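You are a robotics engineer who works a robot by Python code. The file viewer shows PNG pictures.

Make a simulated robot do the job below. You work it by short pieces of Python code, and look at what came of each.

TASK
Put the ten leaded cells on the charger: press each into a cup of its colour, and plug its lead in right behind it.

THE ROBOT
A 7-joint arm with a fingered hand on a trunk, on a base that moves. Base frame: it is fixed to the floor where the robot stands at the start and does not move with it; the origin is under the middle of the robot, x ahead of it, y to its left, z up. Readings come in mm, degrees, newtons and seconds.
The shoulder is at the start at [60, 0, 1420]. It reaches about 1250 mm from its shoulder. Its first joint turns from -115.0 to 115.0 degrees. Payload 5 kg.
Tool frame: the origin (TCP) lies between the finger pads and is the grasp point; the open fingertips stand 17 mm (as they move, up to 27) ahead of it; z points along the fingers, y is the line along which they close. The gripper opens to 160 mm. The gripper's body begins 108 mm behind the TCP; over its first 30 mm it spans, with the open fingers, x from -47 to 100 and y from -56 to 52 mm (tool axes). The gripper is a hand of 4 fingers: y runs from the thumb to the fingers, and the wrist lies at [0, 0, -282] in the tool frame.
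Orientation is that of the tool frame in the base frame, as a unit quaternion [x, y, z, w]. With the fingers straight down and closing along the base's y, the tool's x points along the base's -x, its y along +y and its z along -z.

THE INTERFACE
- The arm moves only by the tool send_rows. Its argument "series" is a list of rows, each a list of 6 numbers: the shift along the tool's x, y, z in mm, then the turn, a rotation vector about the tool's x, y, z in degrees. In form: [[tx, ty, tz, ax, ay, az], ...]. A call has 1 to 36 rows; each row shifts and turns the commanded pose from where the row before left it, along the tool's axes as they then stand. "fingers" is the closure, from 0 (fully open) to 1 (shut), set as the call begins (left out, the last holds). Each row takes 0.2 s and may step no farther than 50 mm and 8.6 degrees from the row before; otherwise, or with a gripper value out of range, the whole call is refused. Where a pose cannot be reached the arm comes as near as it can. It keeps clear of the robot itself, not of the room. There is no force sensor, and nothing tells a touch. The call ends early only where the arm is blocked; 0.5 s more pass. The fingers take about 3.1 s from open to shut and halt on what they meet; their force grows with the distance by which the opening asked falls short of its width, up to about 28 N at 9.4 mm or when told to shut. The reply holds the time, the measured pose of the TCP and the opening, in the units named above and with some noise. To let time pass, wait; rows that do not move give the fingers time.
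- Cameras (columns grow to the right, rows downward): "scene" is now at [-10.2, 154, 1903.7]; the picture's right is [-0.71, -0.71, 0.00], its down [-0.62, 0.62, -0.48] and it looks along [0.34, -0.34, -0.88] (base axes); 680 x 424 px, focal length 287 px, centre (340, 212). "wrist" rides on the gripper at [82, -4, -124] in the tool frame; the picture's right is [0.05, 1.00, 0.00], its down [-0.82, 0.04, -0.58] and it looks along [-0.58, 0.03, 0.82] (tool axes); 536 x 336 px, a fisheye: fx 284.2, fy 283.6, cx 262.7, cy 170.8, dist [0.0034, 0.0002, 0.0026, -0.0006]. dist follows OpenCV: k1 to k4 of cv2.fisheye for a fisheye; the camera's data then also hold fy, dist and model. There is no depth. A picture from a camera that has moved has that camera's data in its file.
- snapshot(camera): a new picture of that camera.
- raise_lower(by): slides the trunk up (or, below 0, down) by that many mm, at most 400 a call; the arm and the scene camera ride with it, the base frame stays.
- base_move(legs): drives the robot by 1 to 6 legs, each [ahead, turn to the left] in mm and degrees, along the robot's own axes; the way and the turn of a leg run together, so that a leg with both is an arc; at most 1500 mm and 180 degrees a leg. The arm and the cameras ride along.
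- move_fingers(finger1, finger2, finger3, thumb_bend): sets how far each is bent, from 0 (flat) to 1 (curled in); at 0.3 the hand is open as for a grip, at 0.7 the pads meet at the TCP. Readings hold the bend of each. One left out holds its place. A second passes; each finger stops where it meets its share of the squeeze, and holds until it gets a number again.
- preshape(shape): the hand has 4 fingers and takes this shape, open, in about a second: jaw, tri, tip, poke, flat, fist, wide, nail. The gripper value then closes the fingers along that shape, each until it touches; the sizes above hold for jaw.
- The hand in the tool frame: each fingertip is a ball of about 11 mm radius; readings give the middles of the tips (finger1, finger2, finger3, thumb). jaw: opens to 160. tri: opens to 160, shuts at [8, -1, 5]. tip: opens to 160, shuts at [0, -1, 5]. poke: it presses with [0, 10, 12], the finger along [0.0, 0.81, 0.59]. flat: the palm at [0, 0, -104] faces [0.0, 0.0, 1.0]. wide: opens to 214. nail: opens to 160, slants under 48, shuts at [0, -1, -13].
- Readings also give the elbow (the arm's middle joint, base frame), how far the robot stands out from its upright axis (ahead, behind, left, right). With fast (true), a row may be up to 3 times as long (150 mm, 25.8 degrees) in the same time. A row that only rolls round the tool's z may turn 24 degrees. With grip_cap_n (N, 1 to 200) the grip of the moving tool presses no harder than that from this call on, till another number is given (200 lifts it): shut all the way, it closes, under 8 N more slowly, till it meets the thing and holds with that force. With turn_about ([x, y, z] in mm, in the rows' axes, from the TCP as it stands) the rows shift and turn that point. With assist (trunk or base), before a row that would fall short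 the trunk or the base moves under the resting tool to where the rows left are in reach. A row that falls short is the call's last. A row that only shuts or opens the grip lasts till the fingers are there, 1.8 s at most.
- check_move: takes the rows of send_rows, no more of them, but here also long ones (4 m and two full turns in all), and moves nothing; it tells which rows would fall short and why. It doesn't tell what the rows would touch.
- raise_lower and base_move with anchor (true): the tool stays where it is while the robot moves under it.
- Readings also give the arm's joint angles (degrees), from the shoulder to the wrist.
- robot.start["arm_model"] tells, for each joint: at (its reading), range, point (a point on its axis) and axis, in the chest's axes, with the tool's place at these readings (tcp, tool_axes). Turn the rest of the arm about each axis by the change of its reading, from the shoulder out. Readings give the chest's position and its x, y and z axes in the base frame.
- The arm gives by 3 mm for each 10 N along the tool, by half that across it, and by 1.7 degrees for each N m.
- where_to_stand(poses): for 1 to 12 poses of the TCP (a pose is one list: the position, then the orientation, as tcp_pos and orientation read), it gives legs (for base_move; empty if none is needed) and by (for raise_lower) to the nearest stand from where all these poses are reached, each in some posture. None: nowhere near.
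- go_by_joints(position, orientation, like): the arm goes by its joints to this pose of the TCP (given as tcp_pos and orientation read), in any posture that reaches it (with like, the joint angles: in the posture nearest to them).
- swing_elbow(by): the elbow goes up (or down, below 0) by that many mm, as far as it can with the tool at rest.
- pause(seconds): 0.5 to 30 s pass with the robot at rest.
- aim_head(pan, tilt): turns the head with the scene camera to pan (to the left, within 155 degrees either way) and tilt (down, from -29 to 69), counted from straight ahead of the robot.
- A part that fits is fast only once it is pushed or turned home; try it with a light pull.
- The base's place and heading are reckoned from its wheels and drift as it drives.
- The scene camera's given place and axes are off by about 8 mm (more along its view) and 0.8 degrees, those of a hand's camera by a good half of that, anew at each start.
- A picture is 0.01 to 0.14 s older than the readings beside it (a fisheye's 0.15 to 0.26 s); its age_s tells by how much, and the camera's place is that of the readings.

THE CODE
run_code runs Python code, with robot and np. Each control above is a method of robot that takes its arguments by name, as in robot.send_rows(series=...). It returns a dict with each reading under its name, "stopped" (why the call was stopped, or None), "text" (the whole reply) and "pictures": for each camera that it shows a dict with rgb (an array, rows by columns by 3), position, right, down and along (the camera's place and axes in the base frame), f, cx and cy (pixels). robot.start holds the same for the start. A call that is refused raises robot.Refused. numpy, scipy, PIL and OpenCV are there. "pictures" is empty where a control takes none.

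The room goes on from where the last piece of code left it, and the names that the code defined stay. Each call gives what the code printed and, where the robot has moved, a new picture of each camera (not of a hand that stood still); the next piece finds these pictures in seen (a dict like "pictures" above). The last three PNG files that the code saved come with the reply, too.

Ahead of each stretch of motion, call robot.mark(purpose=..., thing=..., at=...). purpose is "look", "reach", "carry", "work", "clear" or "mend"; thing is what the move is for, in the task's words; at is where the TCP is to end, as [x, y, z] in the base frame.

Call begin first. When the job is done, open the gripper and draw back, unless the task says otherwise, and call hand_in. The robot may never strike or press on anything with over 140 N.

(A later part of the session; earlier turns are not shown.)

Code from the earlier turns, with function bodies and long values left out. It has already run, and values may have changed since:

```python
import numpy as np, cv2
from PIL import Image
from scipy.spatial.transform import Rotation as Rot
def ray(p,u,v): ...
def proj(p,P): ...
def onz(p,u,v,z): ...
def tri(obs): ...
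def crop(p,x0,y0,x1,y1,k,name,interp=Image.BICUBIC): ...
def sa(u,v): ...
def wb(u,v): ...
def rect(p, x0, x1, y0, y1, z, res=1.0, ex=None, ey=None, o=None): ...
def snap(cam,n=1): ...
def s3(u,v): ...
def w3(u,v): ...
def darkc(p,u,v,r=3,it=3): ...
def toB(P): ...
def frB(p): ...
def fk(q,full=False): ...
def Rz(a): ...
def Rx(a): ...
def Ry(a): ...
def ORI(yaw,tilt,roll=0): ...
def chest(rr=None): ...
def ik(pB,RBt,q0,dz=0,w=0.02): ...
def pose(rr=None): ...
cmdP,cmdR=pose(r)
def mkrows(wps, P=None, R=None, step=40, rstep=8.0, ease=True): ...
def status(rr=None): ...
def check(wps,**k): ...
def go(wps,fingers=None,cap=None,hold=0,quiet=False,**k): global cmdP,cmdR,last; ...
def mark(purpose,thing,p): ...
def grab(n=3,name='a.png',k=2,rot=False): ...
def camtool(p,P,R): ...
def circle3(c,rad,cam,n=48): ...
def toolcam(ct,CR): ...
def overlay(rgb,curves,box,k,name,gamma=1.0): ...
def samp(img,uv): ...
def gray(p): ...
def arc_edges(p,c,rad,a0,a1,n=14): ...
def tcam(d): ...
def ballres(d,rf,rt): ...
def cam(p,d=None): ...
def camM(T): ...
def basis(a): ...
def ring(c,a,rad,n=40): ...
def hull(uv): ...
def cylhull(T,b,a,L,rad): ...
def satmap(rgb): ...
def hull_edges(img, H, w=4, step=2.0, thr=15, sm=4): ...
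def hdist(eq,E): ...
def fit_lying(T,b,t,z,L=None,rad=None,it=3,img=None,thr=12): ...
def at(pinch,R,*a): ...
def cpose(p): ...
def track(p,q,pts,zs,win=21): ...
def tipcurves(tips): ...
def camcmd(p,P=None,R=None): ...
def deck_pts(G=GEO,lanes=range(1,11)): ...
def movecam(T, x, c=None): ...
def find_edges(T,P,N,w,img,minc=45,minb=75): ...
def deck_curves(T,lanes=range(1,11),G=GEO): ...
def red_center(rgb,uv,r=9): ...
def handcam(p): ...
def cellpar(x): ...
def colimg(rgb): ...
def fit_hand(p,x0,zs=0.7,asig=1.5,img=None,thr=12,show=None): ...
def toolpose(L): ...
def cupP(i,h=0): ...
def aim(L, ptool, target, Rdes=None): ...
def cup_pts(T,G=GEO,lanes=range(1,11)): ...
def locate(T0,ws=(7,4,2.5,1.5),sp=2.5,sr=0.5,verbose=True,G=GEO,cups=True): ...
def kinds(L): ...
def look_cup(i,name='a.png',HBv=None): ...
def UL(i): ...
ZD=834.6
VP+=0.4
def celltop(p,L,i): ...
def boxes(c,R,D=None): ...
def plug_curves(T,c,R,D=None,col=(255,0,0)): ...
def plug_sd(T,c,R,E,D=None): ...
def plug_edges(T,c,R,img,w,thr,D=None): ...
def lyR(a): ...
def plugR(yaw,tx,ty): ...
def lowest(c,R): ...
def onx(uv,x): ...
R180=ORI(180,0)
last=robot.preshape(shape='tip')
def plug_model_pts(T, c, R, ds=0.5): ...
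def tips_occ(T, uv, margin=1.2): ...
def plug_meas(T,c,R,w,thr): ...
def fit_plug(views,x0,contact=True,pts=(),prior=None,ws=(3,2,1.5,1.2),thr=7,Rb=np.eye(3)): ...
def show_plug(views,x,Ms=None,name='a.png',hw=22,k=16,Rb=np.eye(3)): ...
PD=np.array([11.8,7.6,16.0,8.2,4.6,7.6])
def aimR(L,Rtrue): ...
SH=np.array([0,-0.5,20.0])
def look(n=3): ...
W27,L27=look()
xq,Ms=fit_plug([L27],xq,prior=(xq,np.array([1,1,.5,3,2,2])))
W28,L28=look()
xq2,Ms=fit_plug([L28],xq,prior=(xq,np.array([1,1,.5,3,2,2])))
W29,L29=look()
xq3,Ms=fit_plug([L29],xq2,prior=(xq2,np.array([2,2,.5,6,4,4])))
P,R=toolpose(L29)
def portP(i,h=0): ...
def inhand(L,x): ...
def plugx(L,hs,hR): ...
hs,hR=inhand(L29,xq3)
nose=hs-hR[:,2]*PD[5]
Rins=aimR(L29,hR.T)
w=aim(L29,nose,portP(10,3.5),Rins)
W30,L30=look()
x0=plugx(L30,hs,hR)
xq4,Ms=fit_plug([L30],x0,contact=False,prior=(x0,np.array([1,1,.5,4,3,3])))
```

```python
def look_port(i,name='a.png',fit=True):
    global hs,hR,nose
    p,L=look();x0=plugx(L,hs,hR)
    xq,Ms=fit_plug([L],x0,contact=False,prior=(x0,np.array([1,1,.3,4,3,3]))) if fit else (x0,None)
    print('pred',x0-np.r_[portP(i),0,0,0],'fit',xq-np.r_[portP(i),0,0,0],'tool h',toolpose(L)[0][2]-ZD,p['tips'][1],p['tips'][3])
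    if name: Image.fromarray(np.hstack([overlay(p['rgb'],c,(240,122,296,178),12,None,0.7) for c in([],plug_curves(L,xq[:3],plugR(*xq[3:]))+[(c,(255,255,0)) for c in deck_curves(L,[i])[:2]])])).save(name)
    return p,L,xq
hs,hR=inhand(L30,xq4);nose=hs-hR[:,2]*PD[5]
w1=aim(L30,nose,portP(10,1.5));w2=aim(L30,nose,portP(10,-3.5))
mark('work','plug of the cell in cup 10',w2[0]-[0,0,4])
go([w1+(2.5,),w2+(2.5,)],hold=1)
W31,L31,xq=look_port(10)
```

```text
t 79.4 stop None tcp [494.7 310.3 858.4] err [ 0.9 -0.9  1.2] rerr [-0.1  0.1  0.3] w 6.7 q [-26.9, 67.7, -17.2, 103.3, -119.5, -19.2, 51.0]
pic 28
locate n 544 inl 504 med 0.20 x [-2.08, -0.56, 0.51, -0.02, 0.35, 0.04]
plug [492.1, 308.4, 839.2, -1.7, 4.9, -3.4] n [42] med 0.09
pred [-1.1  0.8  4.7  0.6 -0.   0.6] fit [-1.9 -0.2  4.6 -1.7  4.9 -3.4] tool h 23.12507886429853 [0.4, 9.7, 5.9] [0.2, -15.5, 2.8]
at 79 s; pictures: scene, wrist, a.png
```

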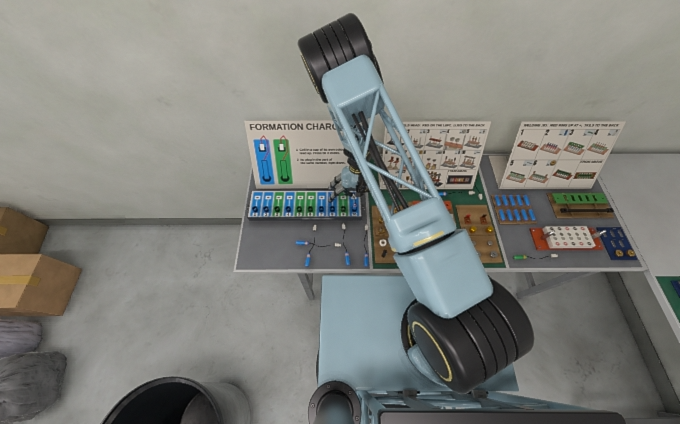

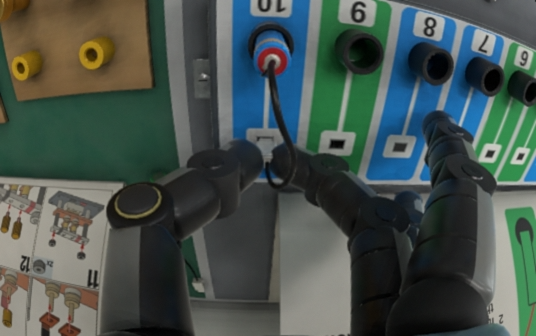

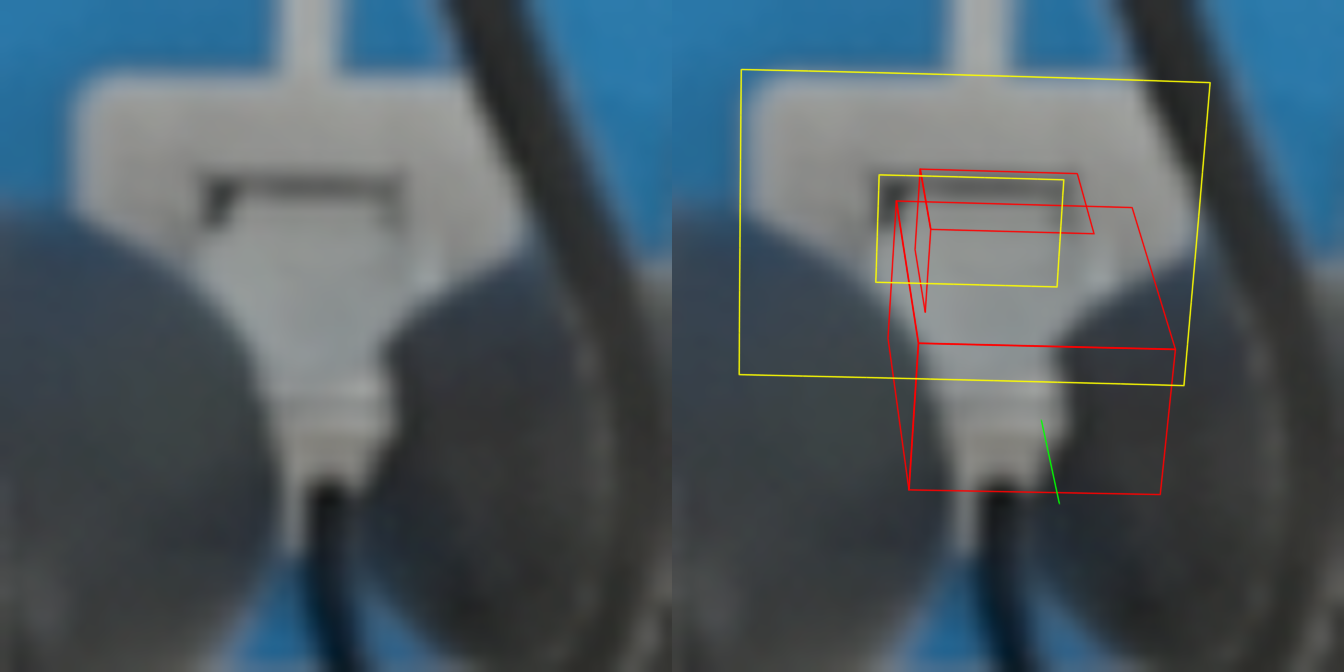

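```python
p=snap('wrist',5);W32=p
Image.fromarray(np.hstack([overlay(q['rgb'],[],(240,122,296,182),13,None,0.55) for q in (W30,W32)])).save('a.png')
print(last['text'])
```

```text
clock: 79.4
tcp_pos: [671.8, -252.1, 858.4]
orientation: [0.527, 0.85, 0.007, 0.003]
width: 6.7
shape: tip
bend: [0.25, 0.7, 0.24, 0.68]
fingertips: [[30.3, 96.7, 3.0], [0.4, 9.7, 5.9], [-29.5, 97.5, 3.8], [0.2, -15.5, 2.8]]
joint angles: [-26.9, 67.7, -17.2, 103.3, -119.5, -19.2, 51.0]
elbow: [663.9, -81.8, 1568.1]
joints allow a turn about the tool's z of: [130.0, -260.0]
trunk travel left (down, up): [-775.0, 215.0]
robot x, y, heading: [265.3, 267.4, -63.8]
stands out: [716.0, 310.0, 350.0, 350.0]
chest position: [264.9, 268.6, 1417.8]
chest axes: [[0.4404, -0.8978, 0.0], [0.8978, 0.4404, -0.0002], [0.0002, 0.0001, 1.0]]
head pan, tilt: [0.0, 62.0]
at 79 s; pictures: a.png
```

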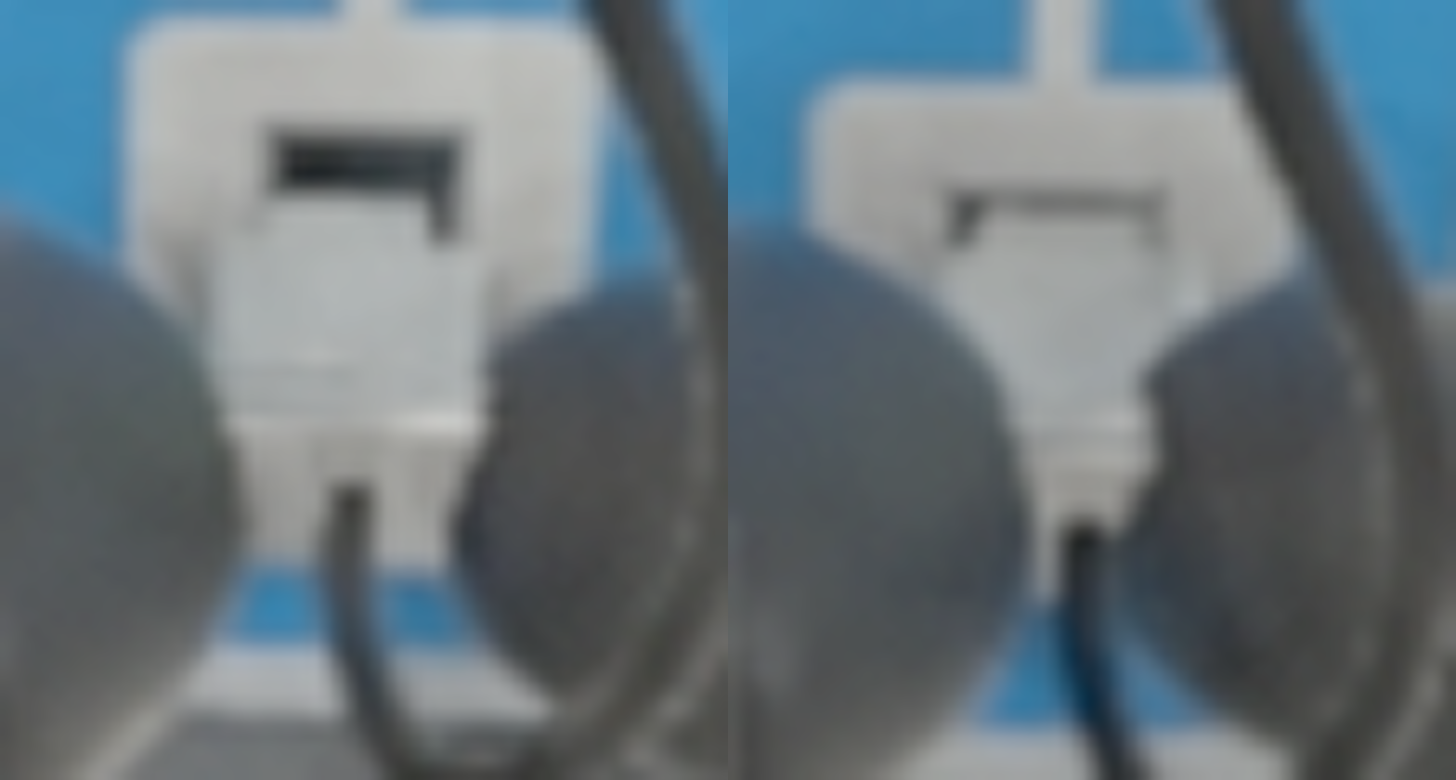

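```python
go([(cmdP+[1.0,-0.9,0.8],cmdR,1.5),(cmdP+[1.0,-0.9,-2.0],cmdR,1.5)],hold=1)
W33,L33,xq=look_port(10,None,False)
def port_view(L,i,hs_=(0,3.8,7.6)):
    cv=[(c,(255,255,0)) for c in deck_curves(L,[i])[1:2]]
    for h,col in zip(hs_,[(0,255,0),(0,255,255),(255,0,0)]):
        cv.append((proj(L,portP(i,h)+np.array([[-7,-PD[1]/2,0],[7,-PD[1]/2,0]])),col))
        cv.append((proj(L,portP(i,h)+np.array([[-7,-PD[1]/2,PD[2]],[7,-PD[1]/2,PD[2]]])),col))
    u,v=proj(L,portP(i,10)).astype(int);box=(u-28,v-26,u+28,v+30)
    return np.hstack([overlay(L['rgb'],c,box,12,None,0.55) for c in([],cv)])
Image.fromarray(np.vstack([port_view(L31,10),port_view(L33,10)])).save('a.png')
```

```text
t 80.3 stop None tcp [494.9 310.5 856.8] err [0.  0.3 1.6] rerr [-0.1  0.1  0.3] w 6.7 q [-26.6, 67.8, -16.9, 103.3, -119.3, -19.0, 50.6]
pic 29
locate n 538 inl 486 med 0.20 x [-2.22, -1.45, 1.79, -0.06, 0.41, 0.05]
pred [-0.2 -1.   4.   0.6 -0.1  0.7] fit [-0.2 -1.   4.   0.6 -0.1  0.7] tool h 22.40238115739453 [0.1, 11.0, 5.7] [0.1, -14.1, 3.2]
at 80 s; pictures: scene, wrist, a.png
```

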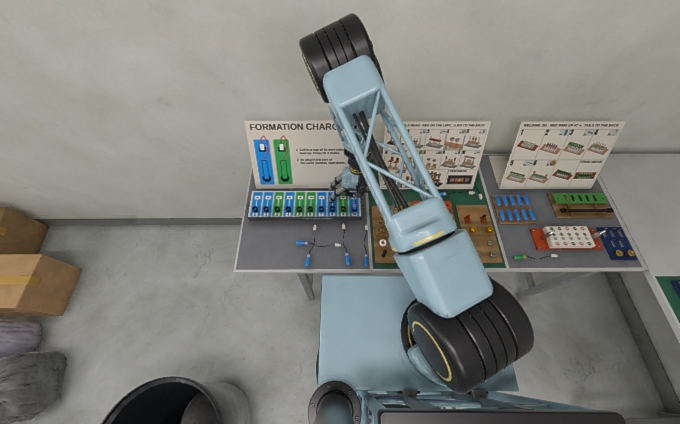

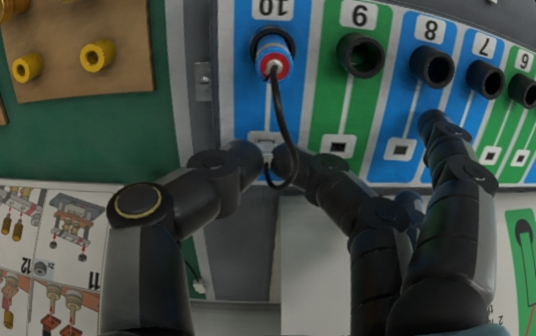

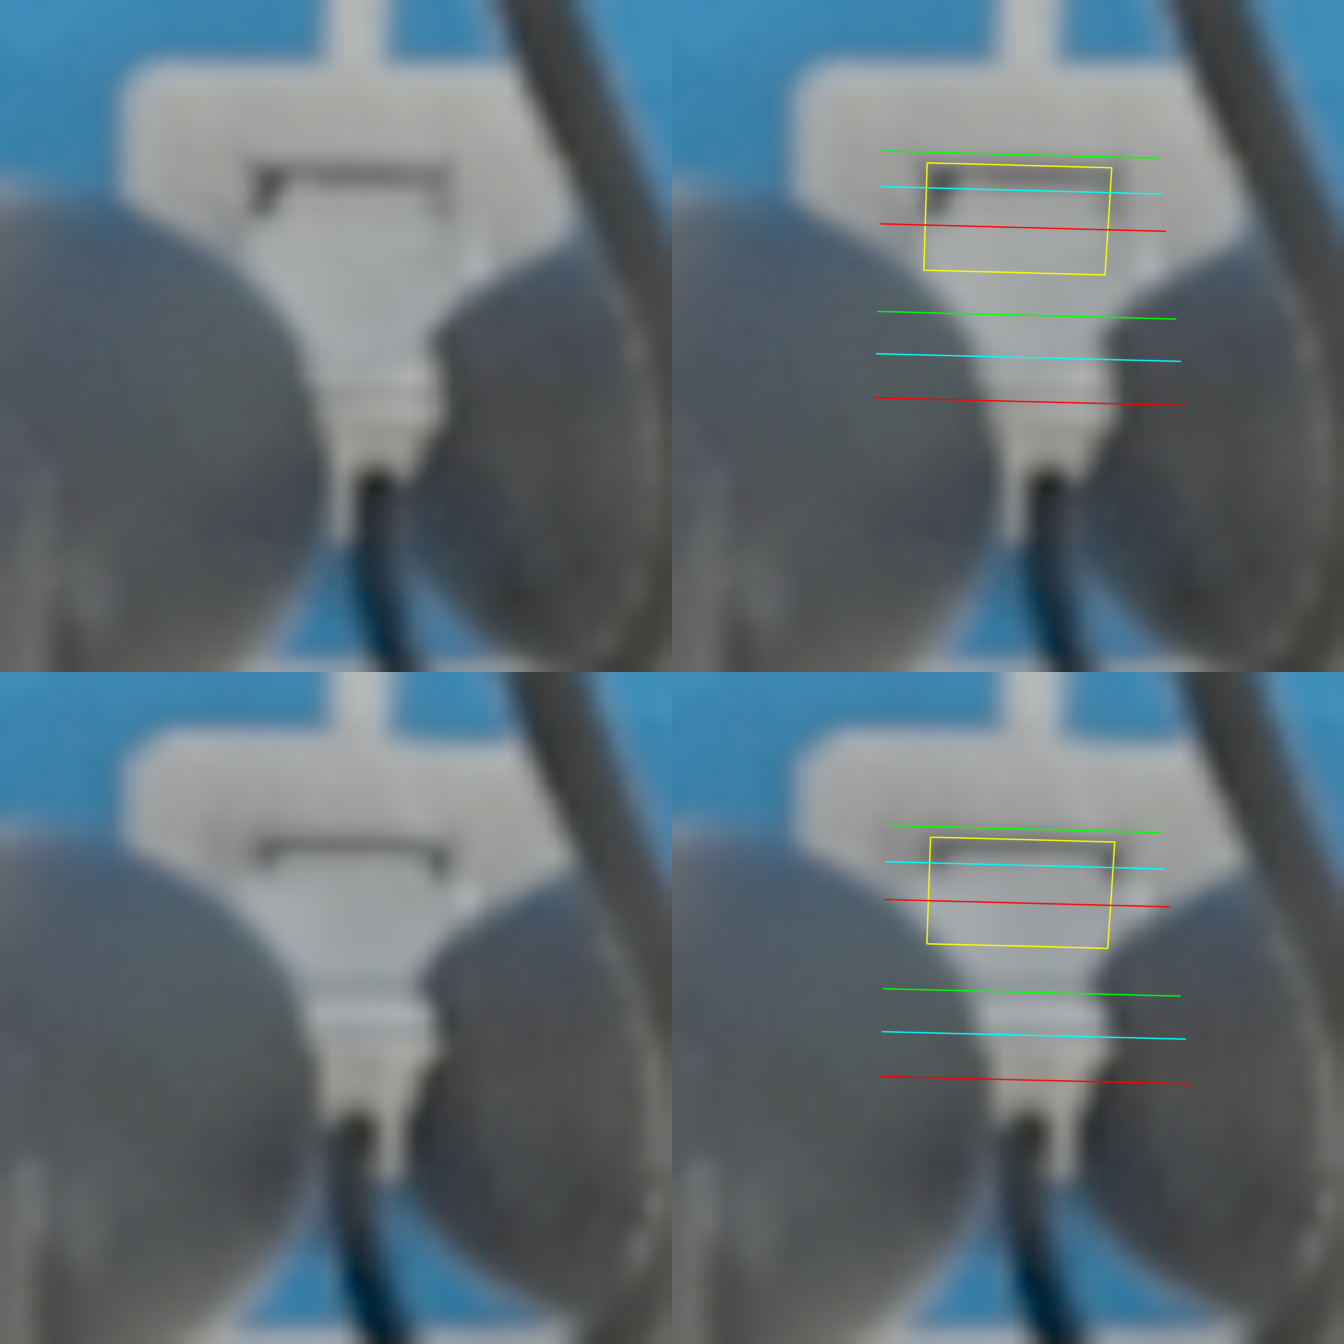

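```python
AX0=np.array([0.6,-1.0,0])
w0=aim(L33,AX0,portP(10,24.2));w1=aim(L33,AX0,portP(10,39.5))
go([w0],fingers=0.885,cap=12,hold=3);print(last['fingertips'])
go([w1+(6,)],quiet=True)
go([],fingers=0.98,hold=4);print(last['fingertips'])
W34,L34,xq=look_port(10,None,False)
Image.fromarray(port_view(L34,10)).save('a.png')
```

```text
t 81.6 stop None tcp [495.5 310.7 857.2] err [ 0.2 -0.   0.2] rerr [-0.1 -0.   0.3] w 18.5 q [-26.7, 67.8, -17.0, 103.4, -119.3, -19.0, 50.6]
[[29.5, 105.1, -1.0], [-0.5, 18.2, 5.5], [-30.5, 108.0, -2.1], [-0.8, -21.7, 2.2]]
t 84.6 stop None tcp [495.1 311.1 872.3] err [-0.2  0.4 -0. ] rerr [-0.1 -0.   0.3] w 1.8 q [-27.6, 66.4, -18.1, 104.3, -119.6, -20.0, 51.1]
[[29.8, 114.4, -5.4], [0.1, 8.6, 4.0], [-29.8, 111.9, -5.0], [0.4, -13.1, 4.2]]
pic 30
locate n 597 inl 559 med 0.20 x [-2.65, -0.86, -1.35, -0.05, 0.32, 0.04]
pred [-0.2  0.  17.9  0.6 -0.   0.6] fit [-0.2  0.  17.9  0.6 -0.   0.6] tool h 36.375879214132624 [0.1, 8.6, 4.0] [0.4, -13.1, 4.2]
at 85 s; pictures: scene, wrist, a.png
```

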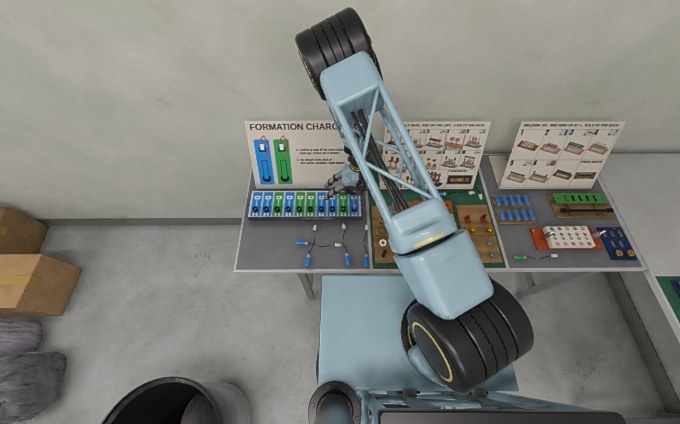

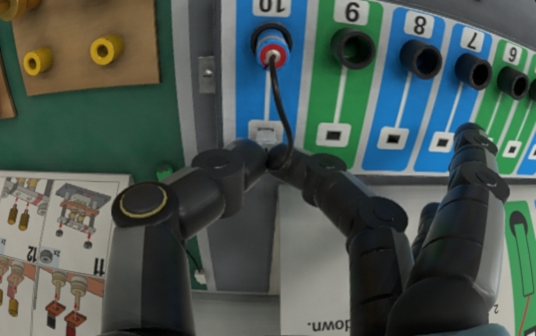

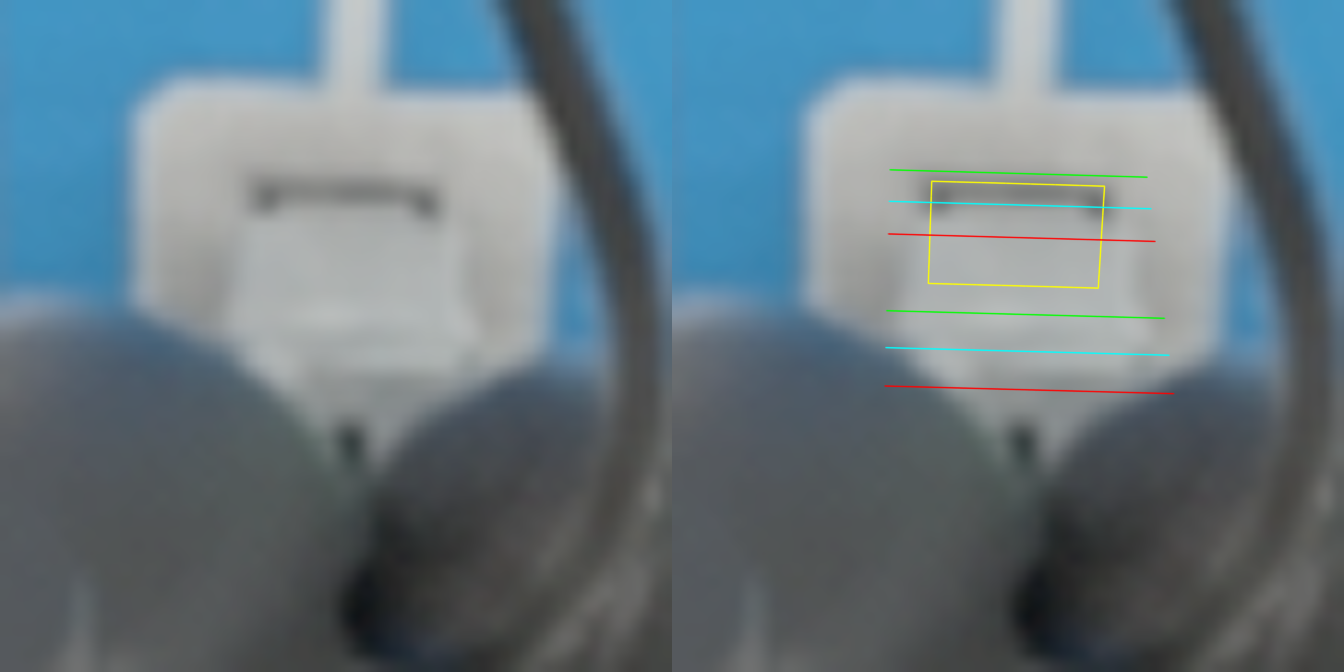

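```python
w=aim(L34,AX0,portP(10,25.5))
go([w+(2.5,)],hold=1)
W35,L35,xq=look_port(10,None,False)
Image.fromarray(port_view(L35,10)).save('a.png')
```

```text
t 86.3 stop None tcp [494.8 310.4 865.9] err [-0.9  0.4  4.5] rerr [0.2 0.1 0.1] w 0.2 q [-26.8, 67.1, -17.2, 103.7, -119.5, -19.2, 50.7]
pic 31
locate n 562 inl 512 med 0.20 x [-2.3, 0.26, 3.18, 0.14, 0.44, -0.01]
pred [ 0.5  0.7 11.6  0.5  0.1  0.7] fit [ 0.5  0.7 11.6  0.5  0.1  0.7] tool h 30.060370729309625 [-0.5, 10.1, 5.8] [0.4, -13.1, 4.2]
at 86 s; pictures: scene, wrist, a.png
```

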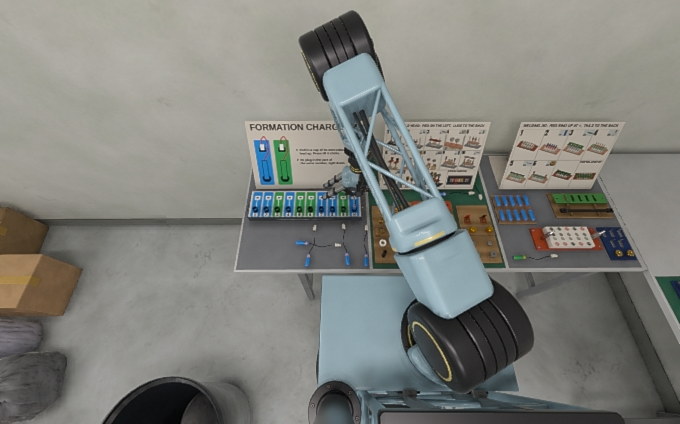

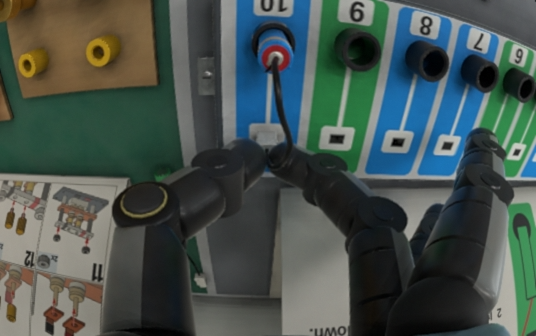

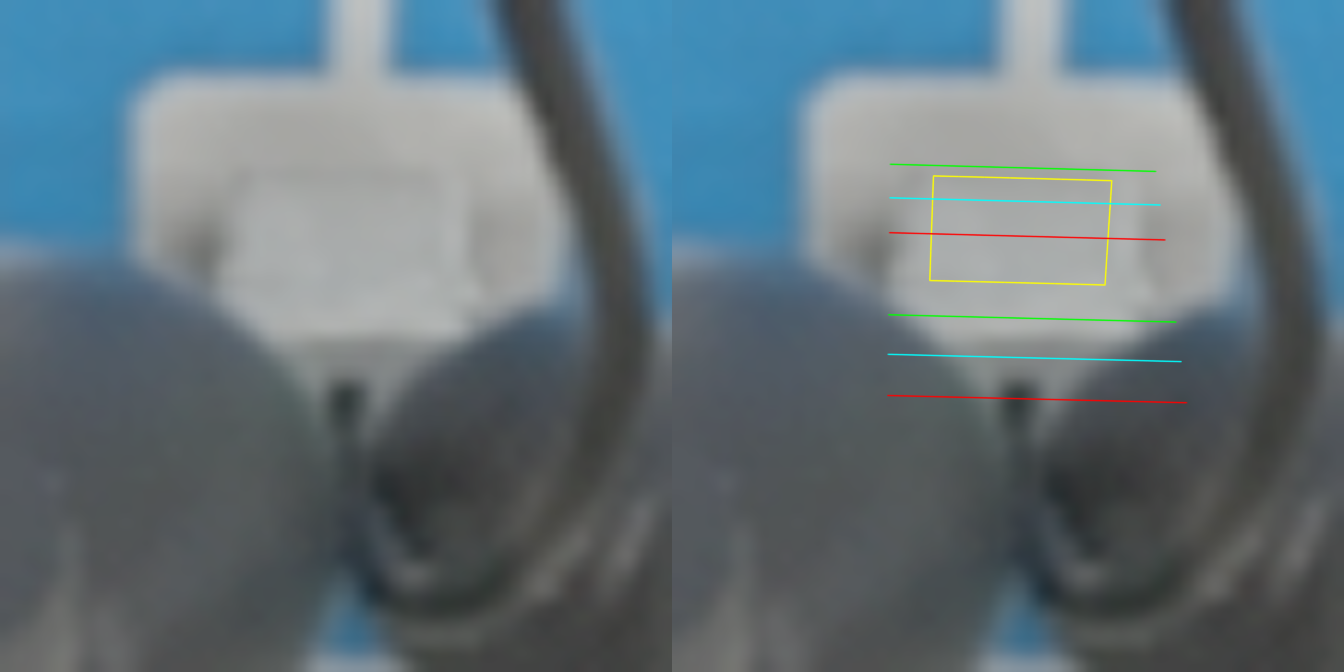

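```python
go([(cmdP+[-0.2,-0.4,-3],cmdR,2)],hold=1)
W36,L36,xq=look_port(10,None,False)
def contrast_view(L,i):
    u,v=proj(L,portP(i,8)).astype(int);box=(u-20,v-18,u+20,v+20)
    g=np.clip((L['rgb'].astype(float)-70)*2.6,0,255).astype(np.uint8)
    return np.hstack([overlay(g,c,box,16,None) for c in([],plug_curves(L,portP(i),np.eye(3)))])
Image.fromarray(np.vstack([contrast_view(L35,10),contrast_view(L36,10)])).save('a.png')
```

```text
t 87.2 stop None tcp [495.2 311.4 864.8] err [-0.3  1.7  6.4] rerr [0.2 0.3 0.1] w 0.6 q [-26.8, 67.3, -17.2, 103.6, -119.4, -19.3, 50.7]
pic 32
locate n 216 inl 133 med 0.44 x [-5.26, -2.25, 9.16, 5.53, -3.22, -0.46]
pred [-1.   0.2 14.6  0.1  5.5 -3. ] fit [-1.   0.2 14.6  0.1  5.5 -3. ] tool h 32.94768439067116 [0.1, 9.2, 5.8] [0.4, -13.1, 4.2]
at 87 s; pictures: scene, wrist, a.png
```

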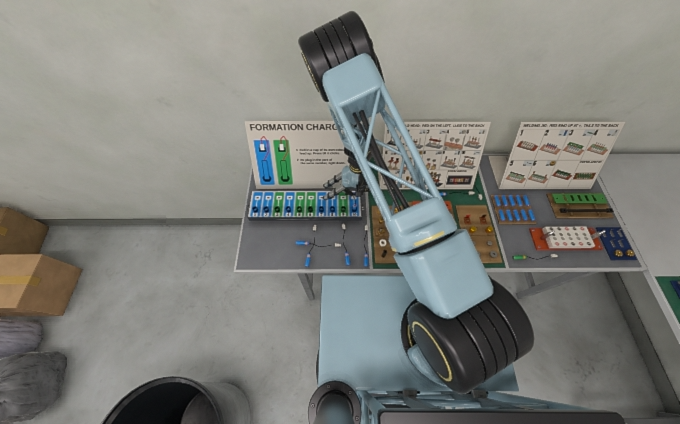

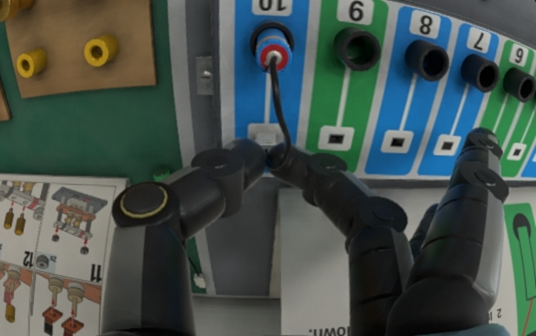

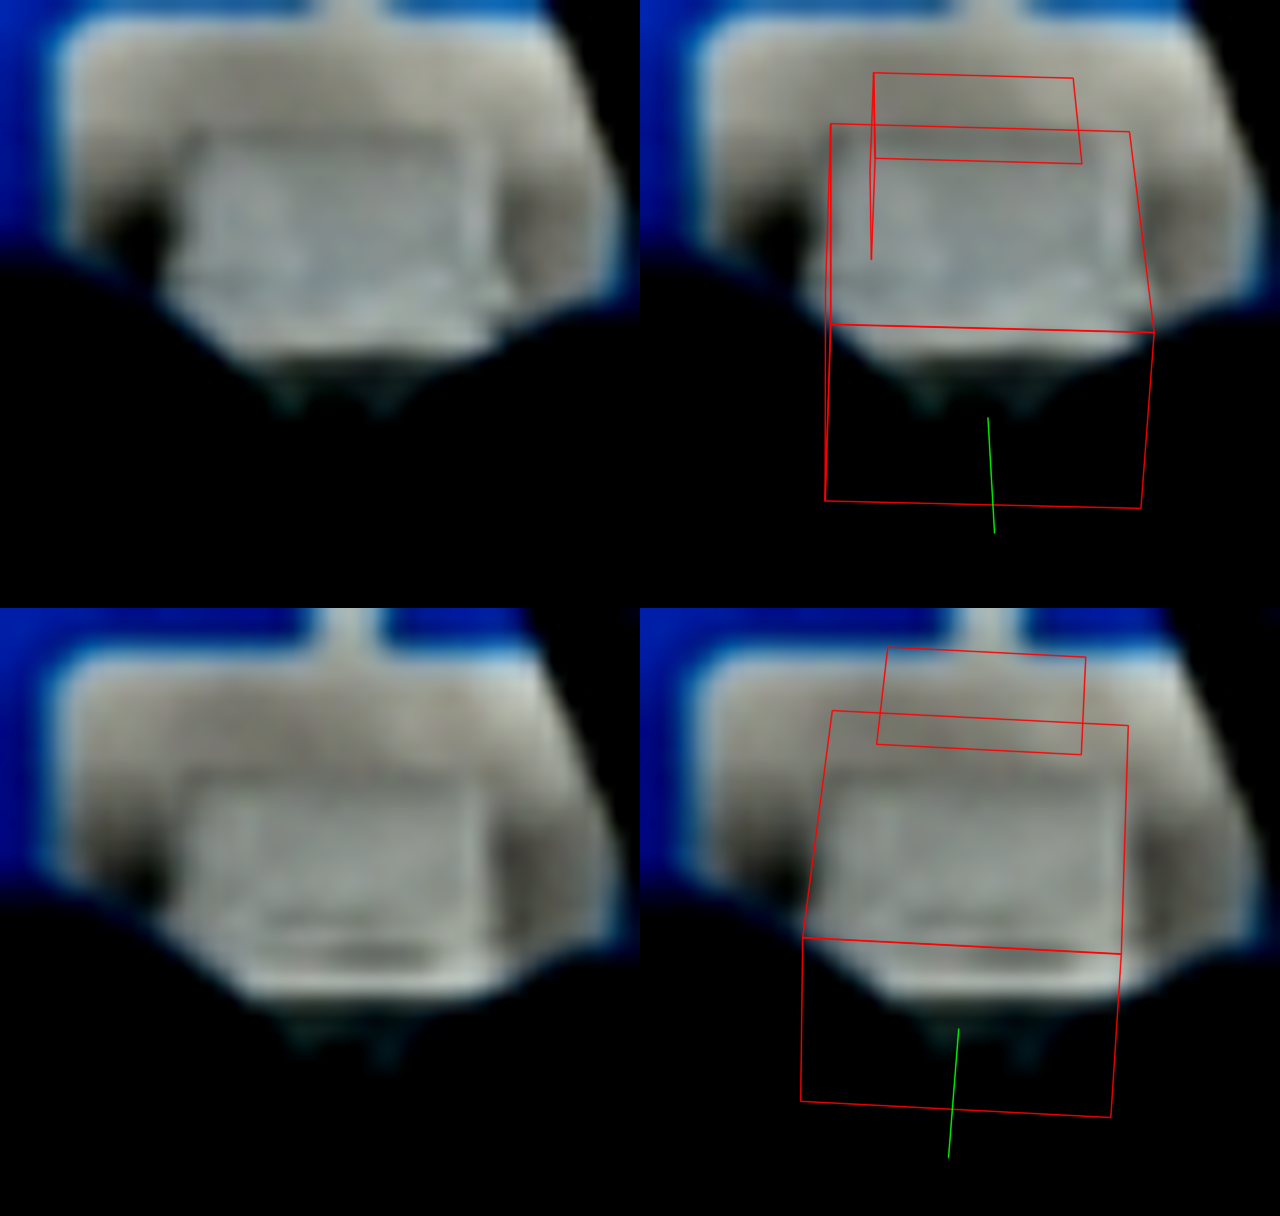

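```python
def camest(p):
    P=(p['tcp'][0]+cpose(p)[0])/2
    return camcmd(p,P,cmdR)
def look(n=3):
    p=grab(n=n,name=None);L=locate(camest(p),ws=(8,5,2.5,1.5));L['tips']=p['tips']
    if abs(L['x'][3:]).max()>1.5: print('!! poor fix')
    return p,L
go([(cmdP+[0,0,6.4+2.5],cmdR,3)],hold=1)
W37,L37,xq=look_port(10,None,False)
Image.fromarray(np.vstack([contrast_view(L37,10)])).save('a.png')
Image.fromarray(port_view(L37,10)).save('b.png')
```

```text
t 88.3 stop None tcp [496.5 309.6 867.4] err [ 1.  -0.1  0.1] rerr [-0.   0.   0.3] w 0.4 q [-27.0, 66.8, -17.4, 104.2, -119.3, -19.3, 50.5]
pic 33
locate n 571 inl 540 med 0.20 x [-3.09, -0.79, -0.78, -0.01, 0.37, 0.01]
pred [ 1.2 -0.7 13.1  0.6 -0.   0.6] fit [ 1.2 -0.7 13.1  0.6 -0.   0.6] tool h 31.589681399738538 [-0.1, 11.3, 5.6] [0.4, -13.1, 4.2]
at 88 s; pictures: scene, wrist, a.png, b.png
```

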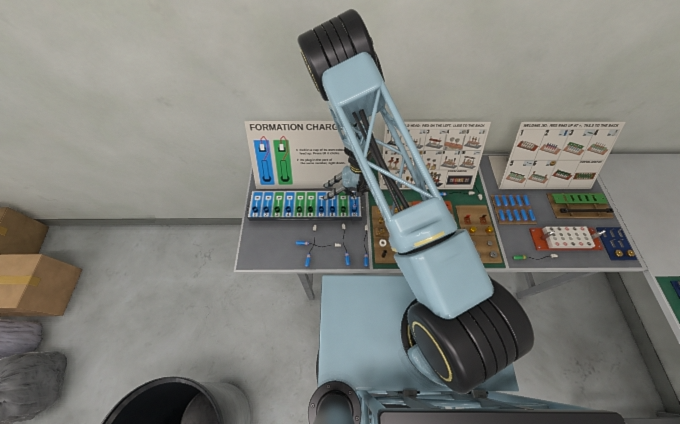

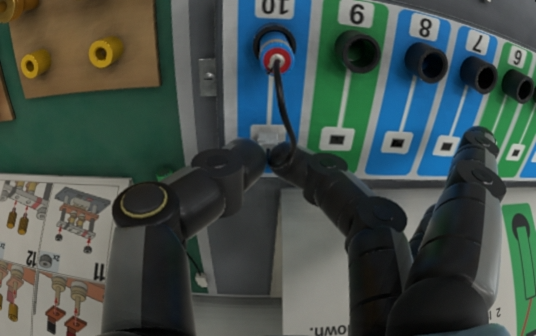

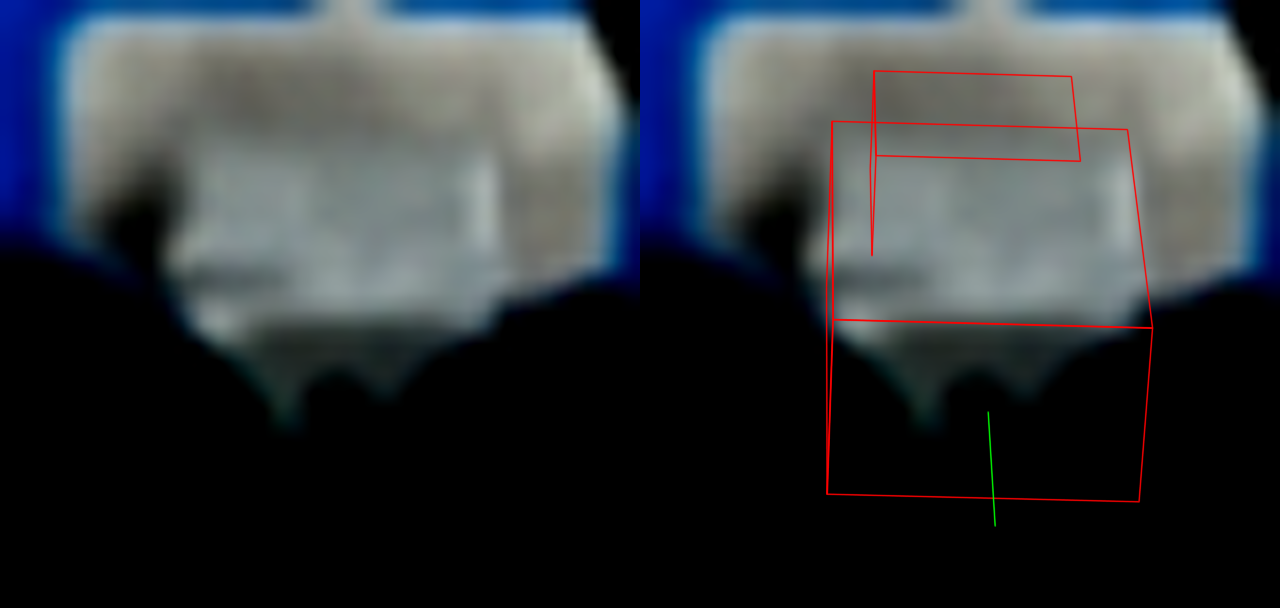

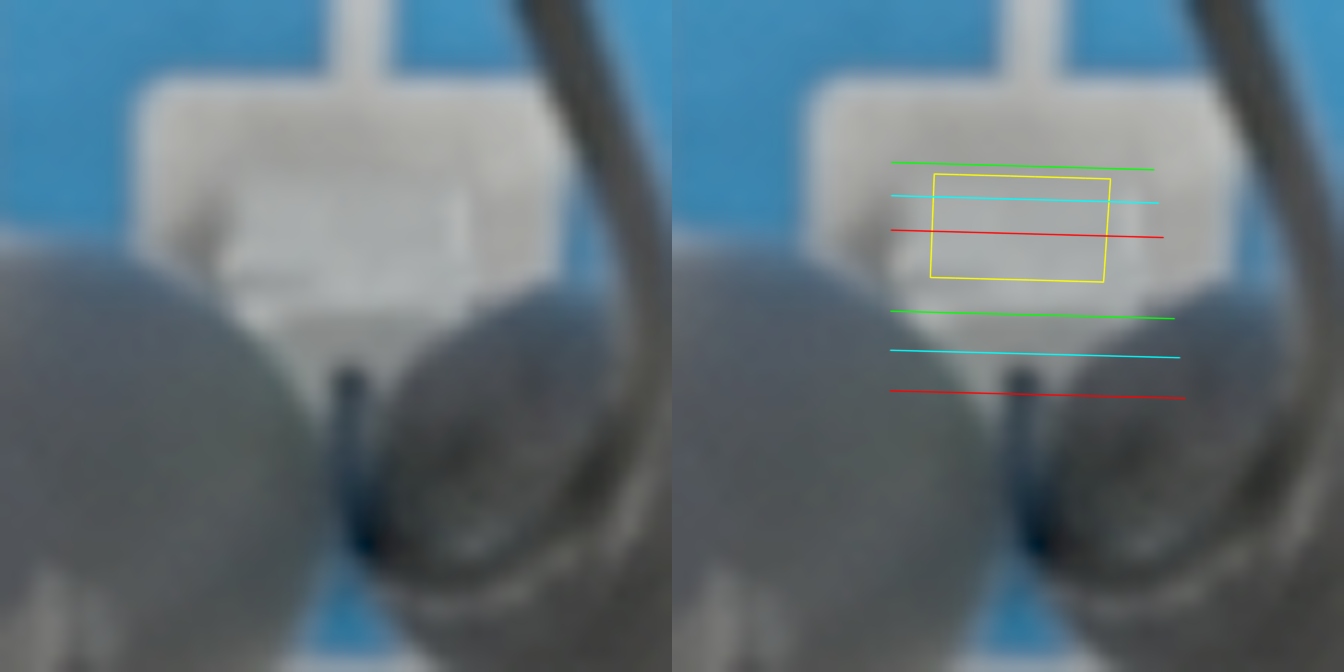

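```python
AX0=np.array([0.0,-1.0,0])
w=aim(L37,AX0,portP(10,23.3))
go([],fingers=0.9,hold=3,quiet=True)
go([w+(4,)],quiet=True)
go([],fingers=1.0,cap=4,hold=6)
W38,L38,xq=look_port(10,None,False)
go([(cmdP+[0,0,2.0],cmdR,2)],hold=1)
W39,L39,xq=look_port(10,None,False)
Image.fromarray(np.vstack([port_view(L38,10),port_view(L39,10)])).save('a.png')
```

```text
t 92.4 stop None tcp [495.4 307.8 860.3] err [ 0.9 -1.4  1.2] rerr [-0.   0.   0.3] w 6.2 q [-26.9, 67.7, -17.0, 103.6, -118.9, -19.0, 50.3]
pic 34
locate n 542 inl 497 med 0.20 x [-3.32, -0.85, -1.53, -0.08, 0.34, 0.05]
pred [-0.  -1.9  5.2  0.6 -0.1  0.6] fit [-0.  -1.9  5.2  0.6 -0.1  0.6] tool h 23.658027439993816 [0.3, 14.7, 6.5] [0.0, -17.9, 3.9]
t 92.9 stop None tcp [494.4 308.2 861. ] err [-0.  -1.1 -0.1] rerr [-0.   0.   0.3] w 5.8 q [-26.9, 67.6, -17.1, 103.7, -118.9, -19.0, 50.3]
pic 35
locate n 539 inl 498 med 0.20 x [-2.55, -0.26, -2.1, -0.06, 0.34, 0.04]
pred [-0.1 -2.   5.4  0.6 -0.1  0.6] fit [-0.1 -2.   5.4  0.6 -0.1  0.6] tool h 23.87803968014589 [0.3, 14.7, 6.5] [0.0, -17.9, 3.9]
at 93 s; pictures: scene, wrist, a.png
```

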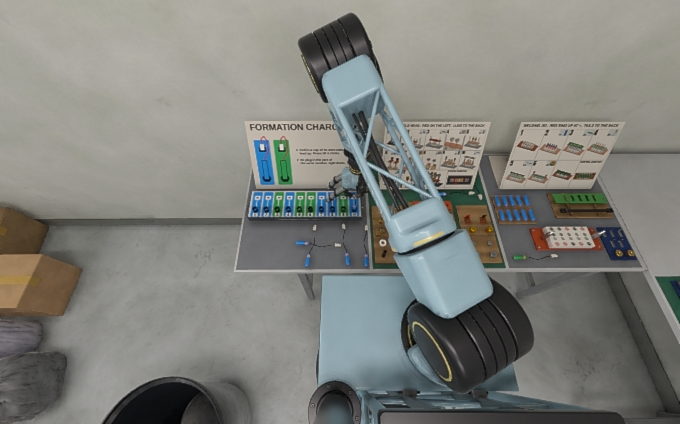

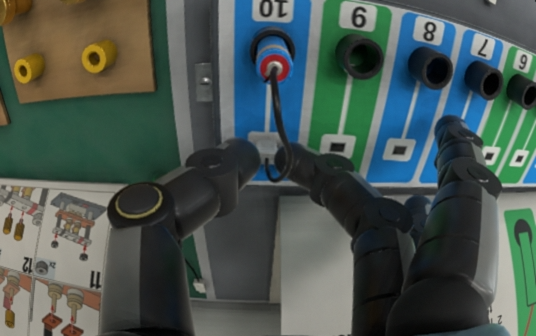

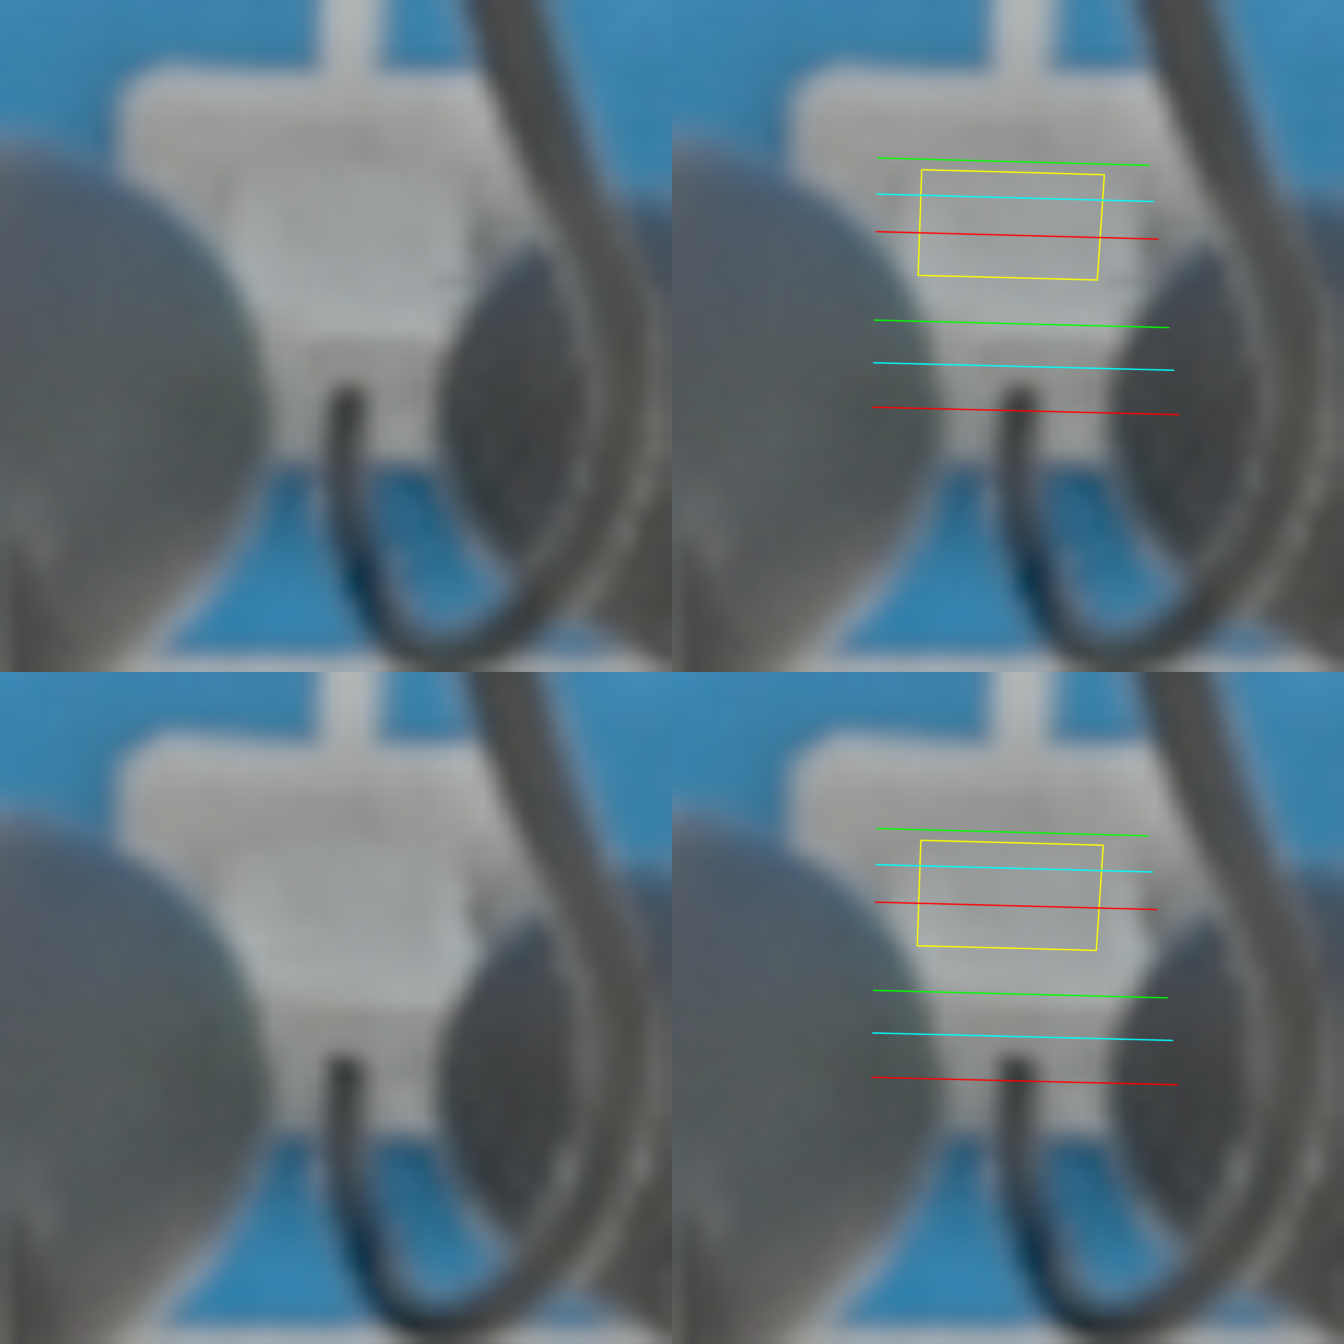

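```python
go([(cmdP+[0,0,2.5],cmdR,2)],hold=1)
W39,L39,xq=look_port(10,None,False)
Image.fromarray(port_view(L39,10)).save('a.png')
```

```text
t 94.0 stop None tcp [494.6 309.8 864.4] err [0.1 0.5 0.8] rerr [0.  0.2 0.2] w 3.6 q [-27.1, 67.2, -17.3, 103.9, -118.9, -19.3, 50.3]
pic 36
locate n 563 inl 509 med 0.20 x [-2.39, -0.98, -0.42, -0.04, 0.34, 0.07]
pred [-0.1 -1.6 10.4  0.6 -0.   0.6] fit [-0.1 -1.6 10.4  0.6 -0.   0.6] tool h 28.804468184711823 [-0.3, 10.1, 5.8] [-0.7, -13.3, 3.8]
at 94 s; pictures: scene, wrist, a.png
```

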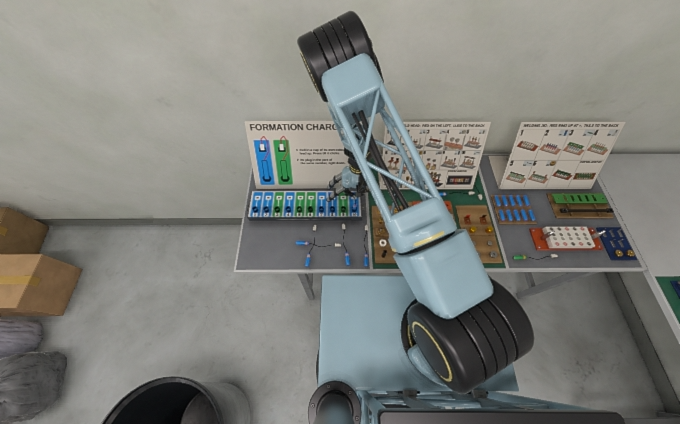

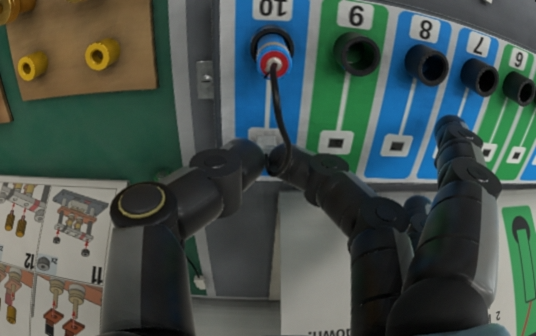

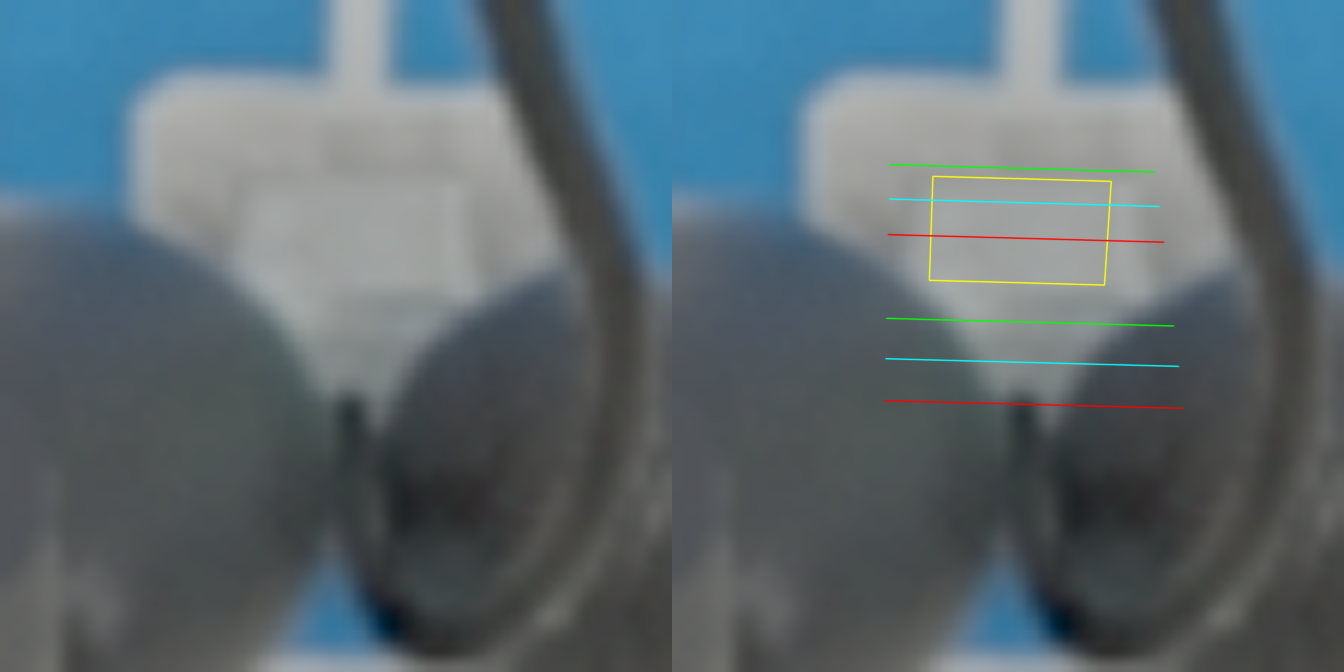

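```python
p0=cmdP.copy()
mark('clear','plug of the cell in cup 10',[560,290,985])
go([],fingers=0.8,cap=200,hold=3,quiet=True)
go([(p0+[0,0,60],R180,15),([560,290,985],R180,30)],hold=1)
M1,LM1=look();Image.fromarray(M1['rgb']).rotate(180).resize((1608,1008),Image.LANCZOS).save('a.png')
mark('reach','green cell',[1140,55,830])
go([([860,215,1050],R180)],hold=1)
M2=grab(name=None);TM2=camest(M2);Image.fromarray(M2['rgb']).rotate(180).resize((1608,1008),Image.LANCZOS).save('b.png')
```

```text
t 97.7 stop None tcp [560.5 291.  986.1] err [0.5 1.  1.1] rerr [ 0.  0. -0.] w 32.8 q [-26.5, 54.1, -23.6, 114.4, -125.2, -23.3, 48.7]
pic 37
locate n 897 inl 870 med 0.11 x [-3.38, -0.37, -1.3, 0.1, 0.31, -0.26]
t 99.9 stop None tcp [ 859.7  215.6 1051.3] err [-0.3  0.6  1.3] rerr [0. 0. 0.] w 33.3 q [2.9, 46.0, -26.2, 119.9, -131.4, -25.0, 21.4]
pic 38
at 100 s; pictures: scene, wrist, a.png, b.png
```

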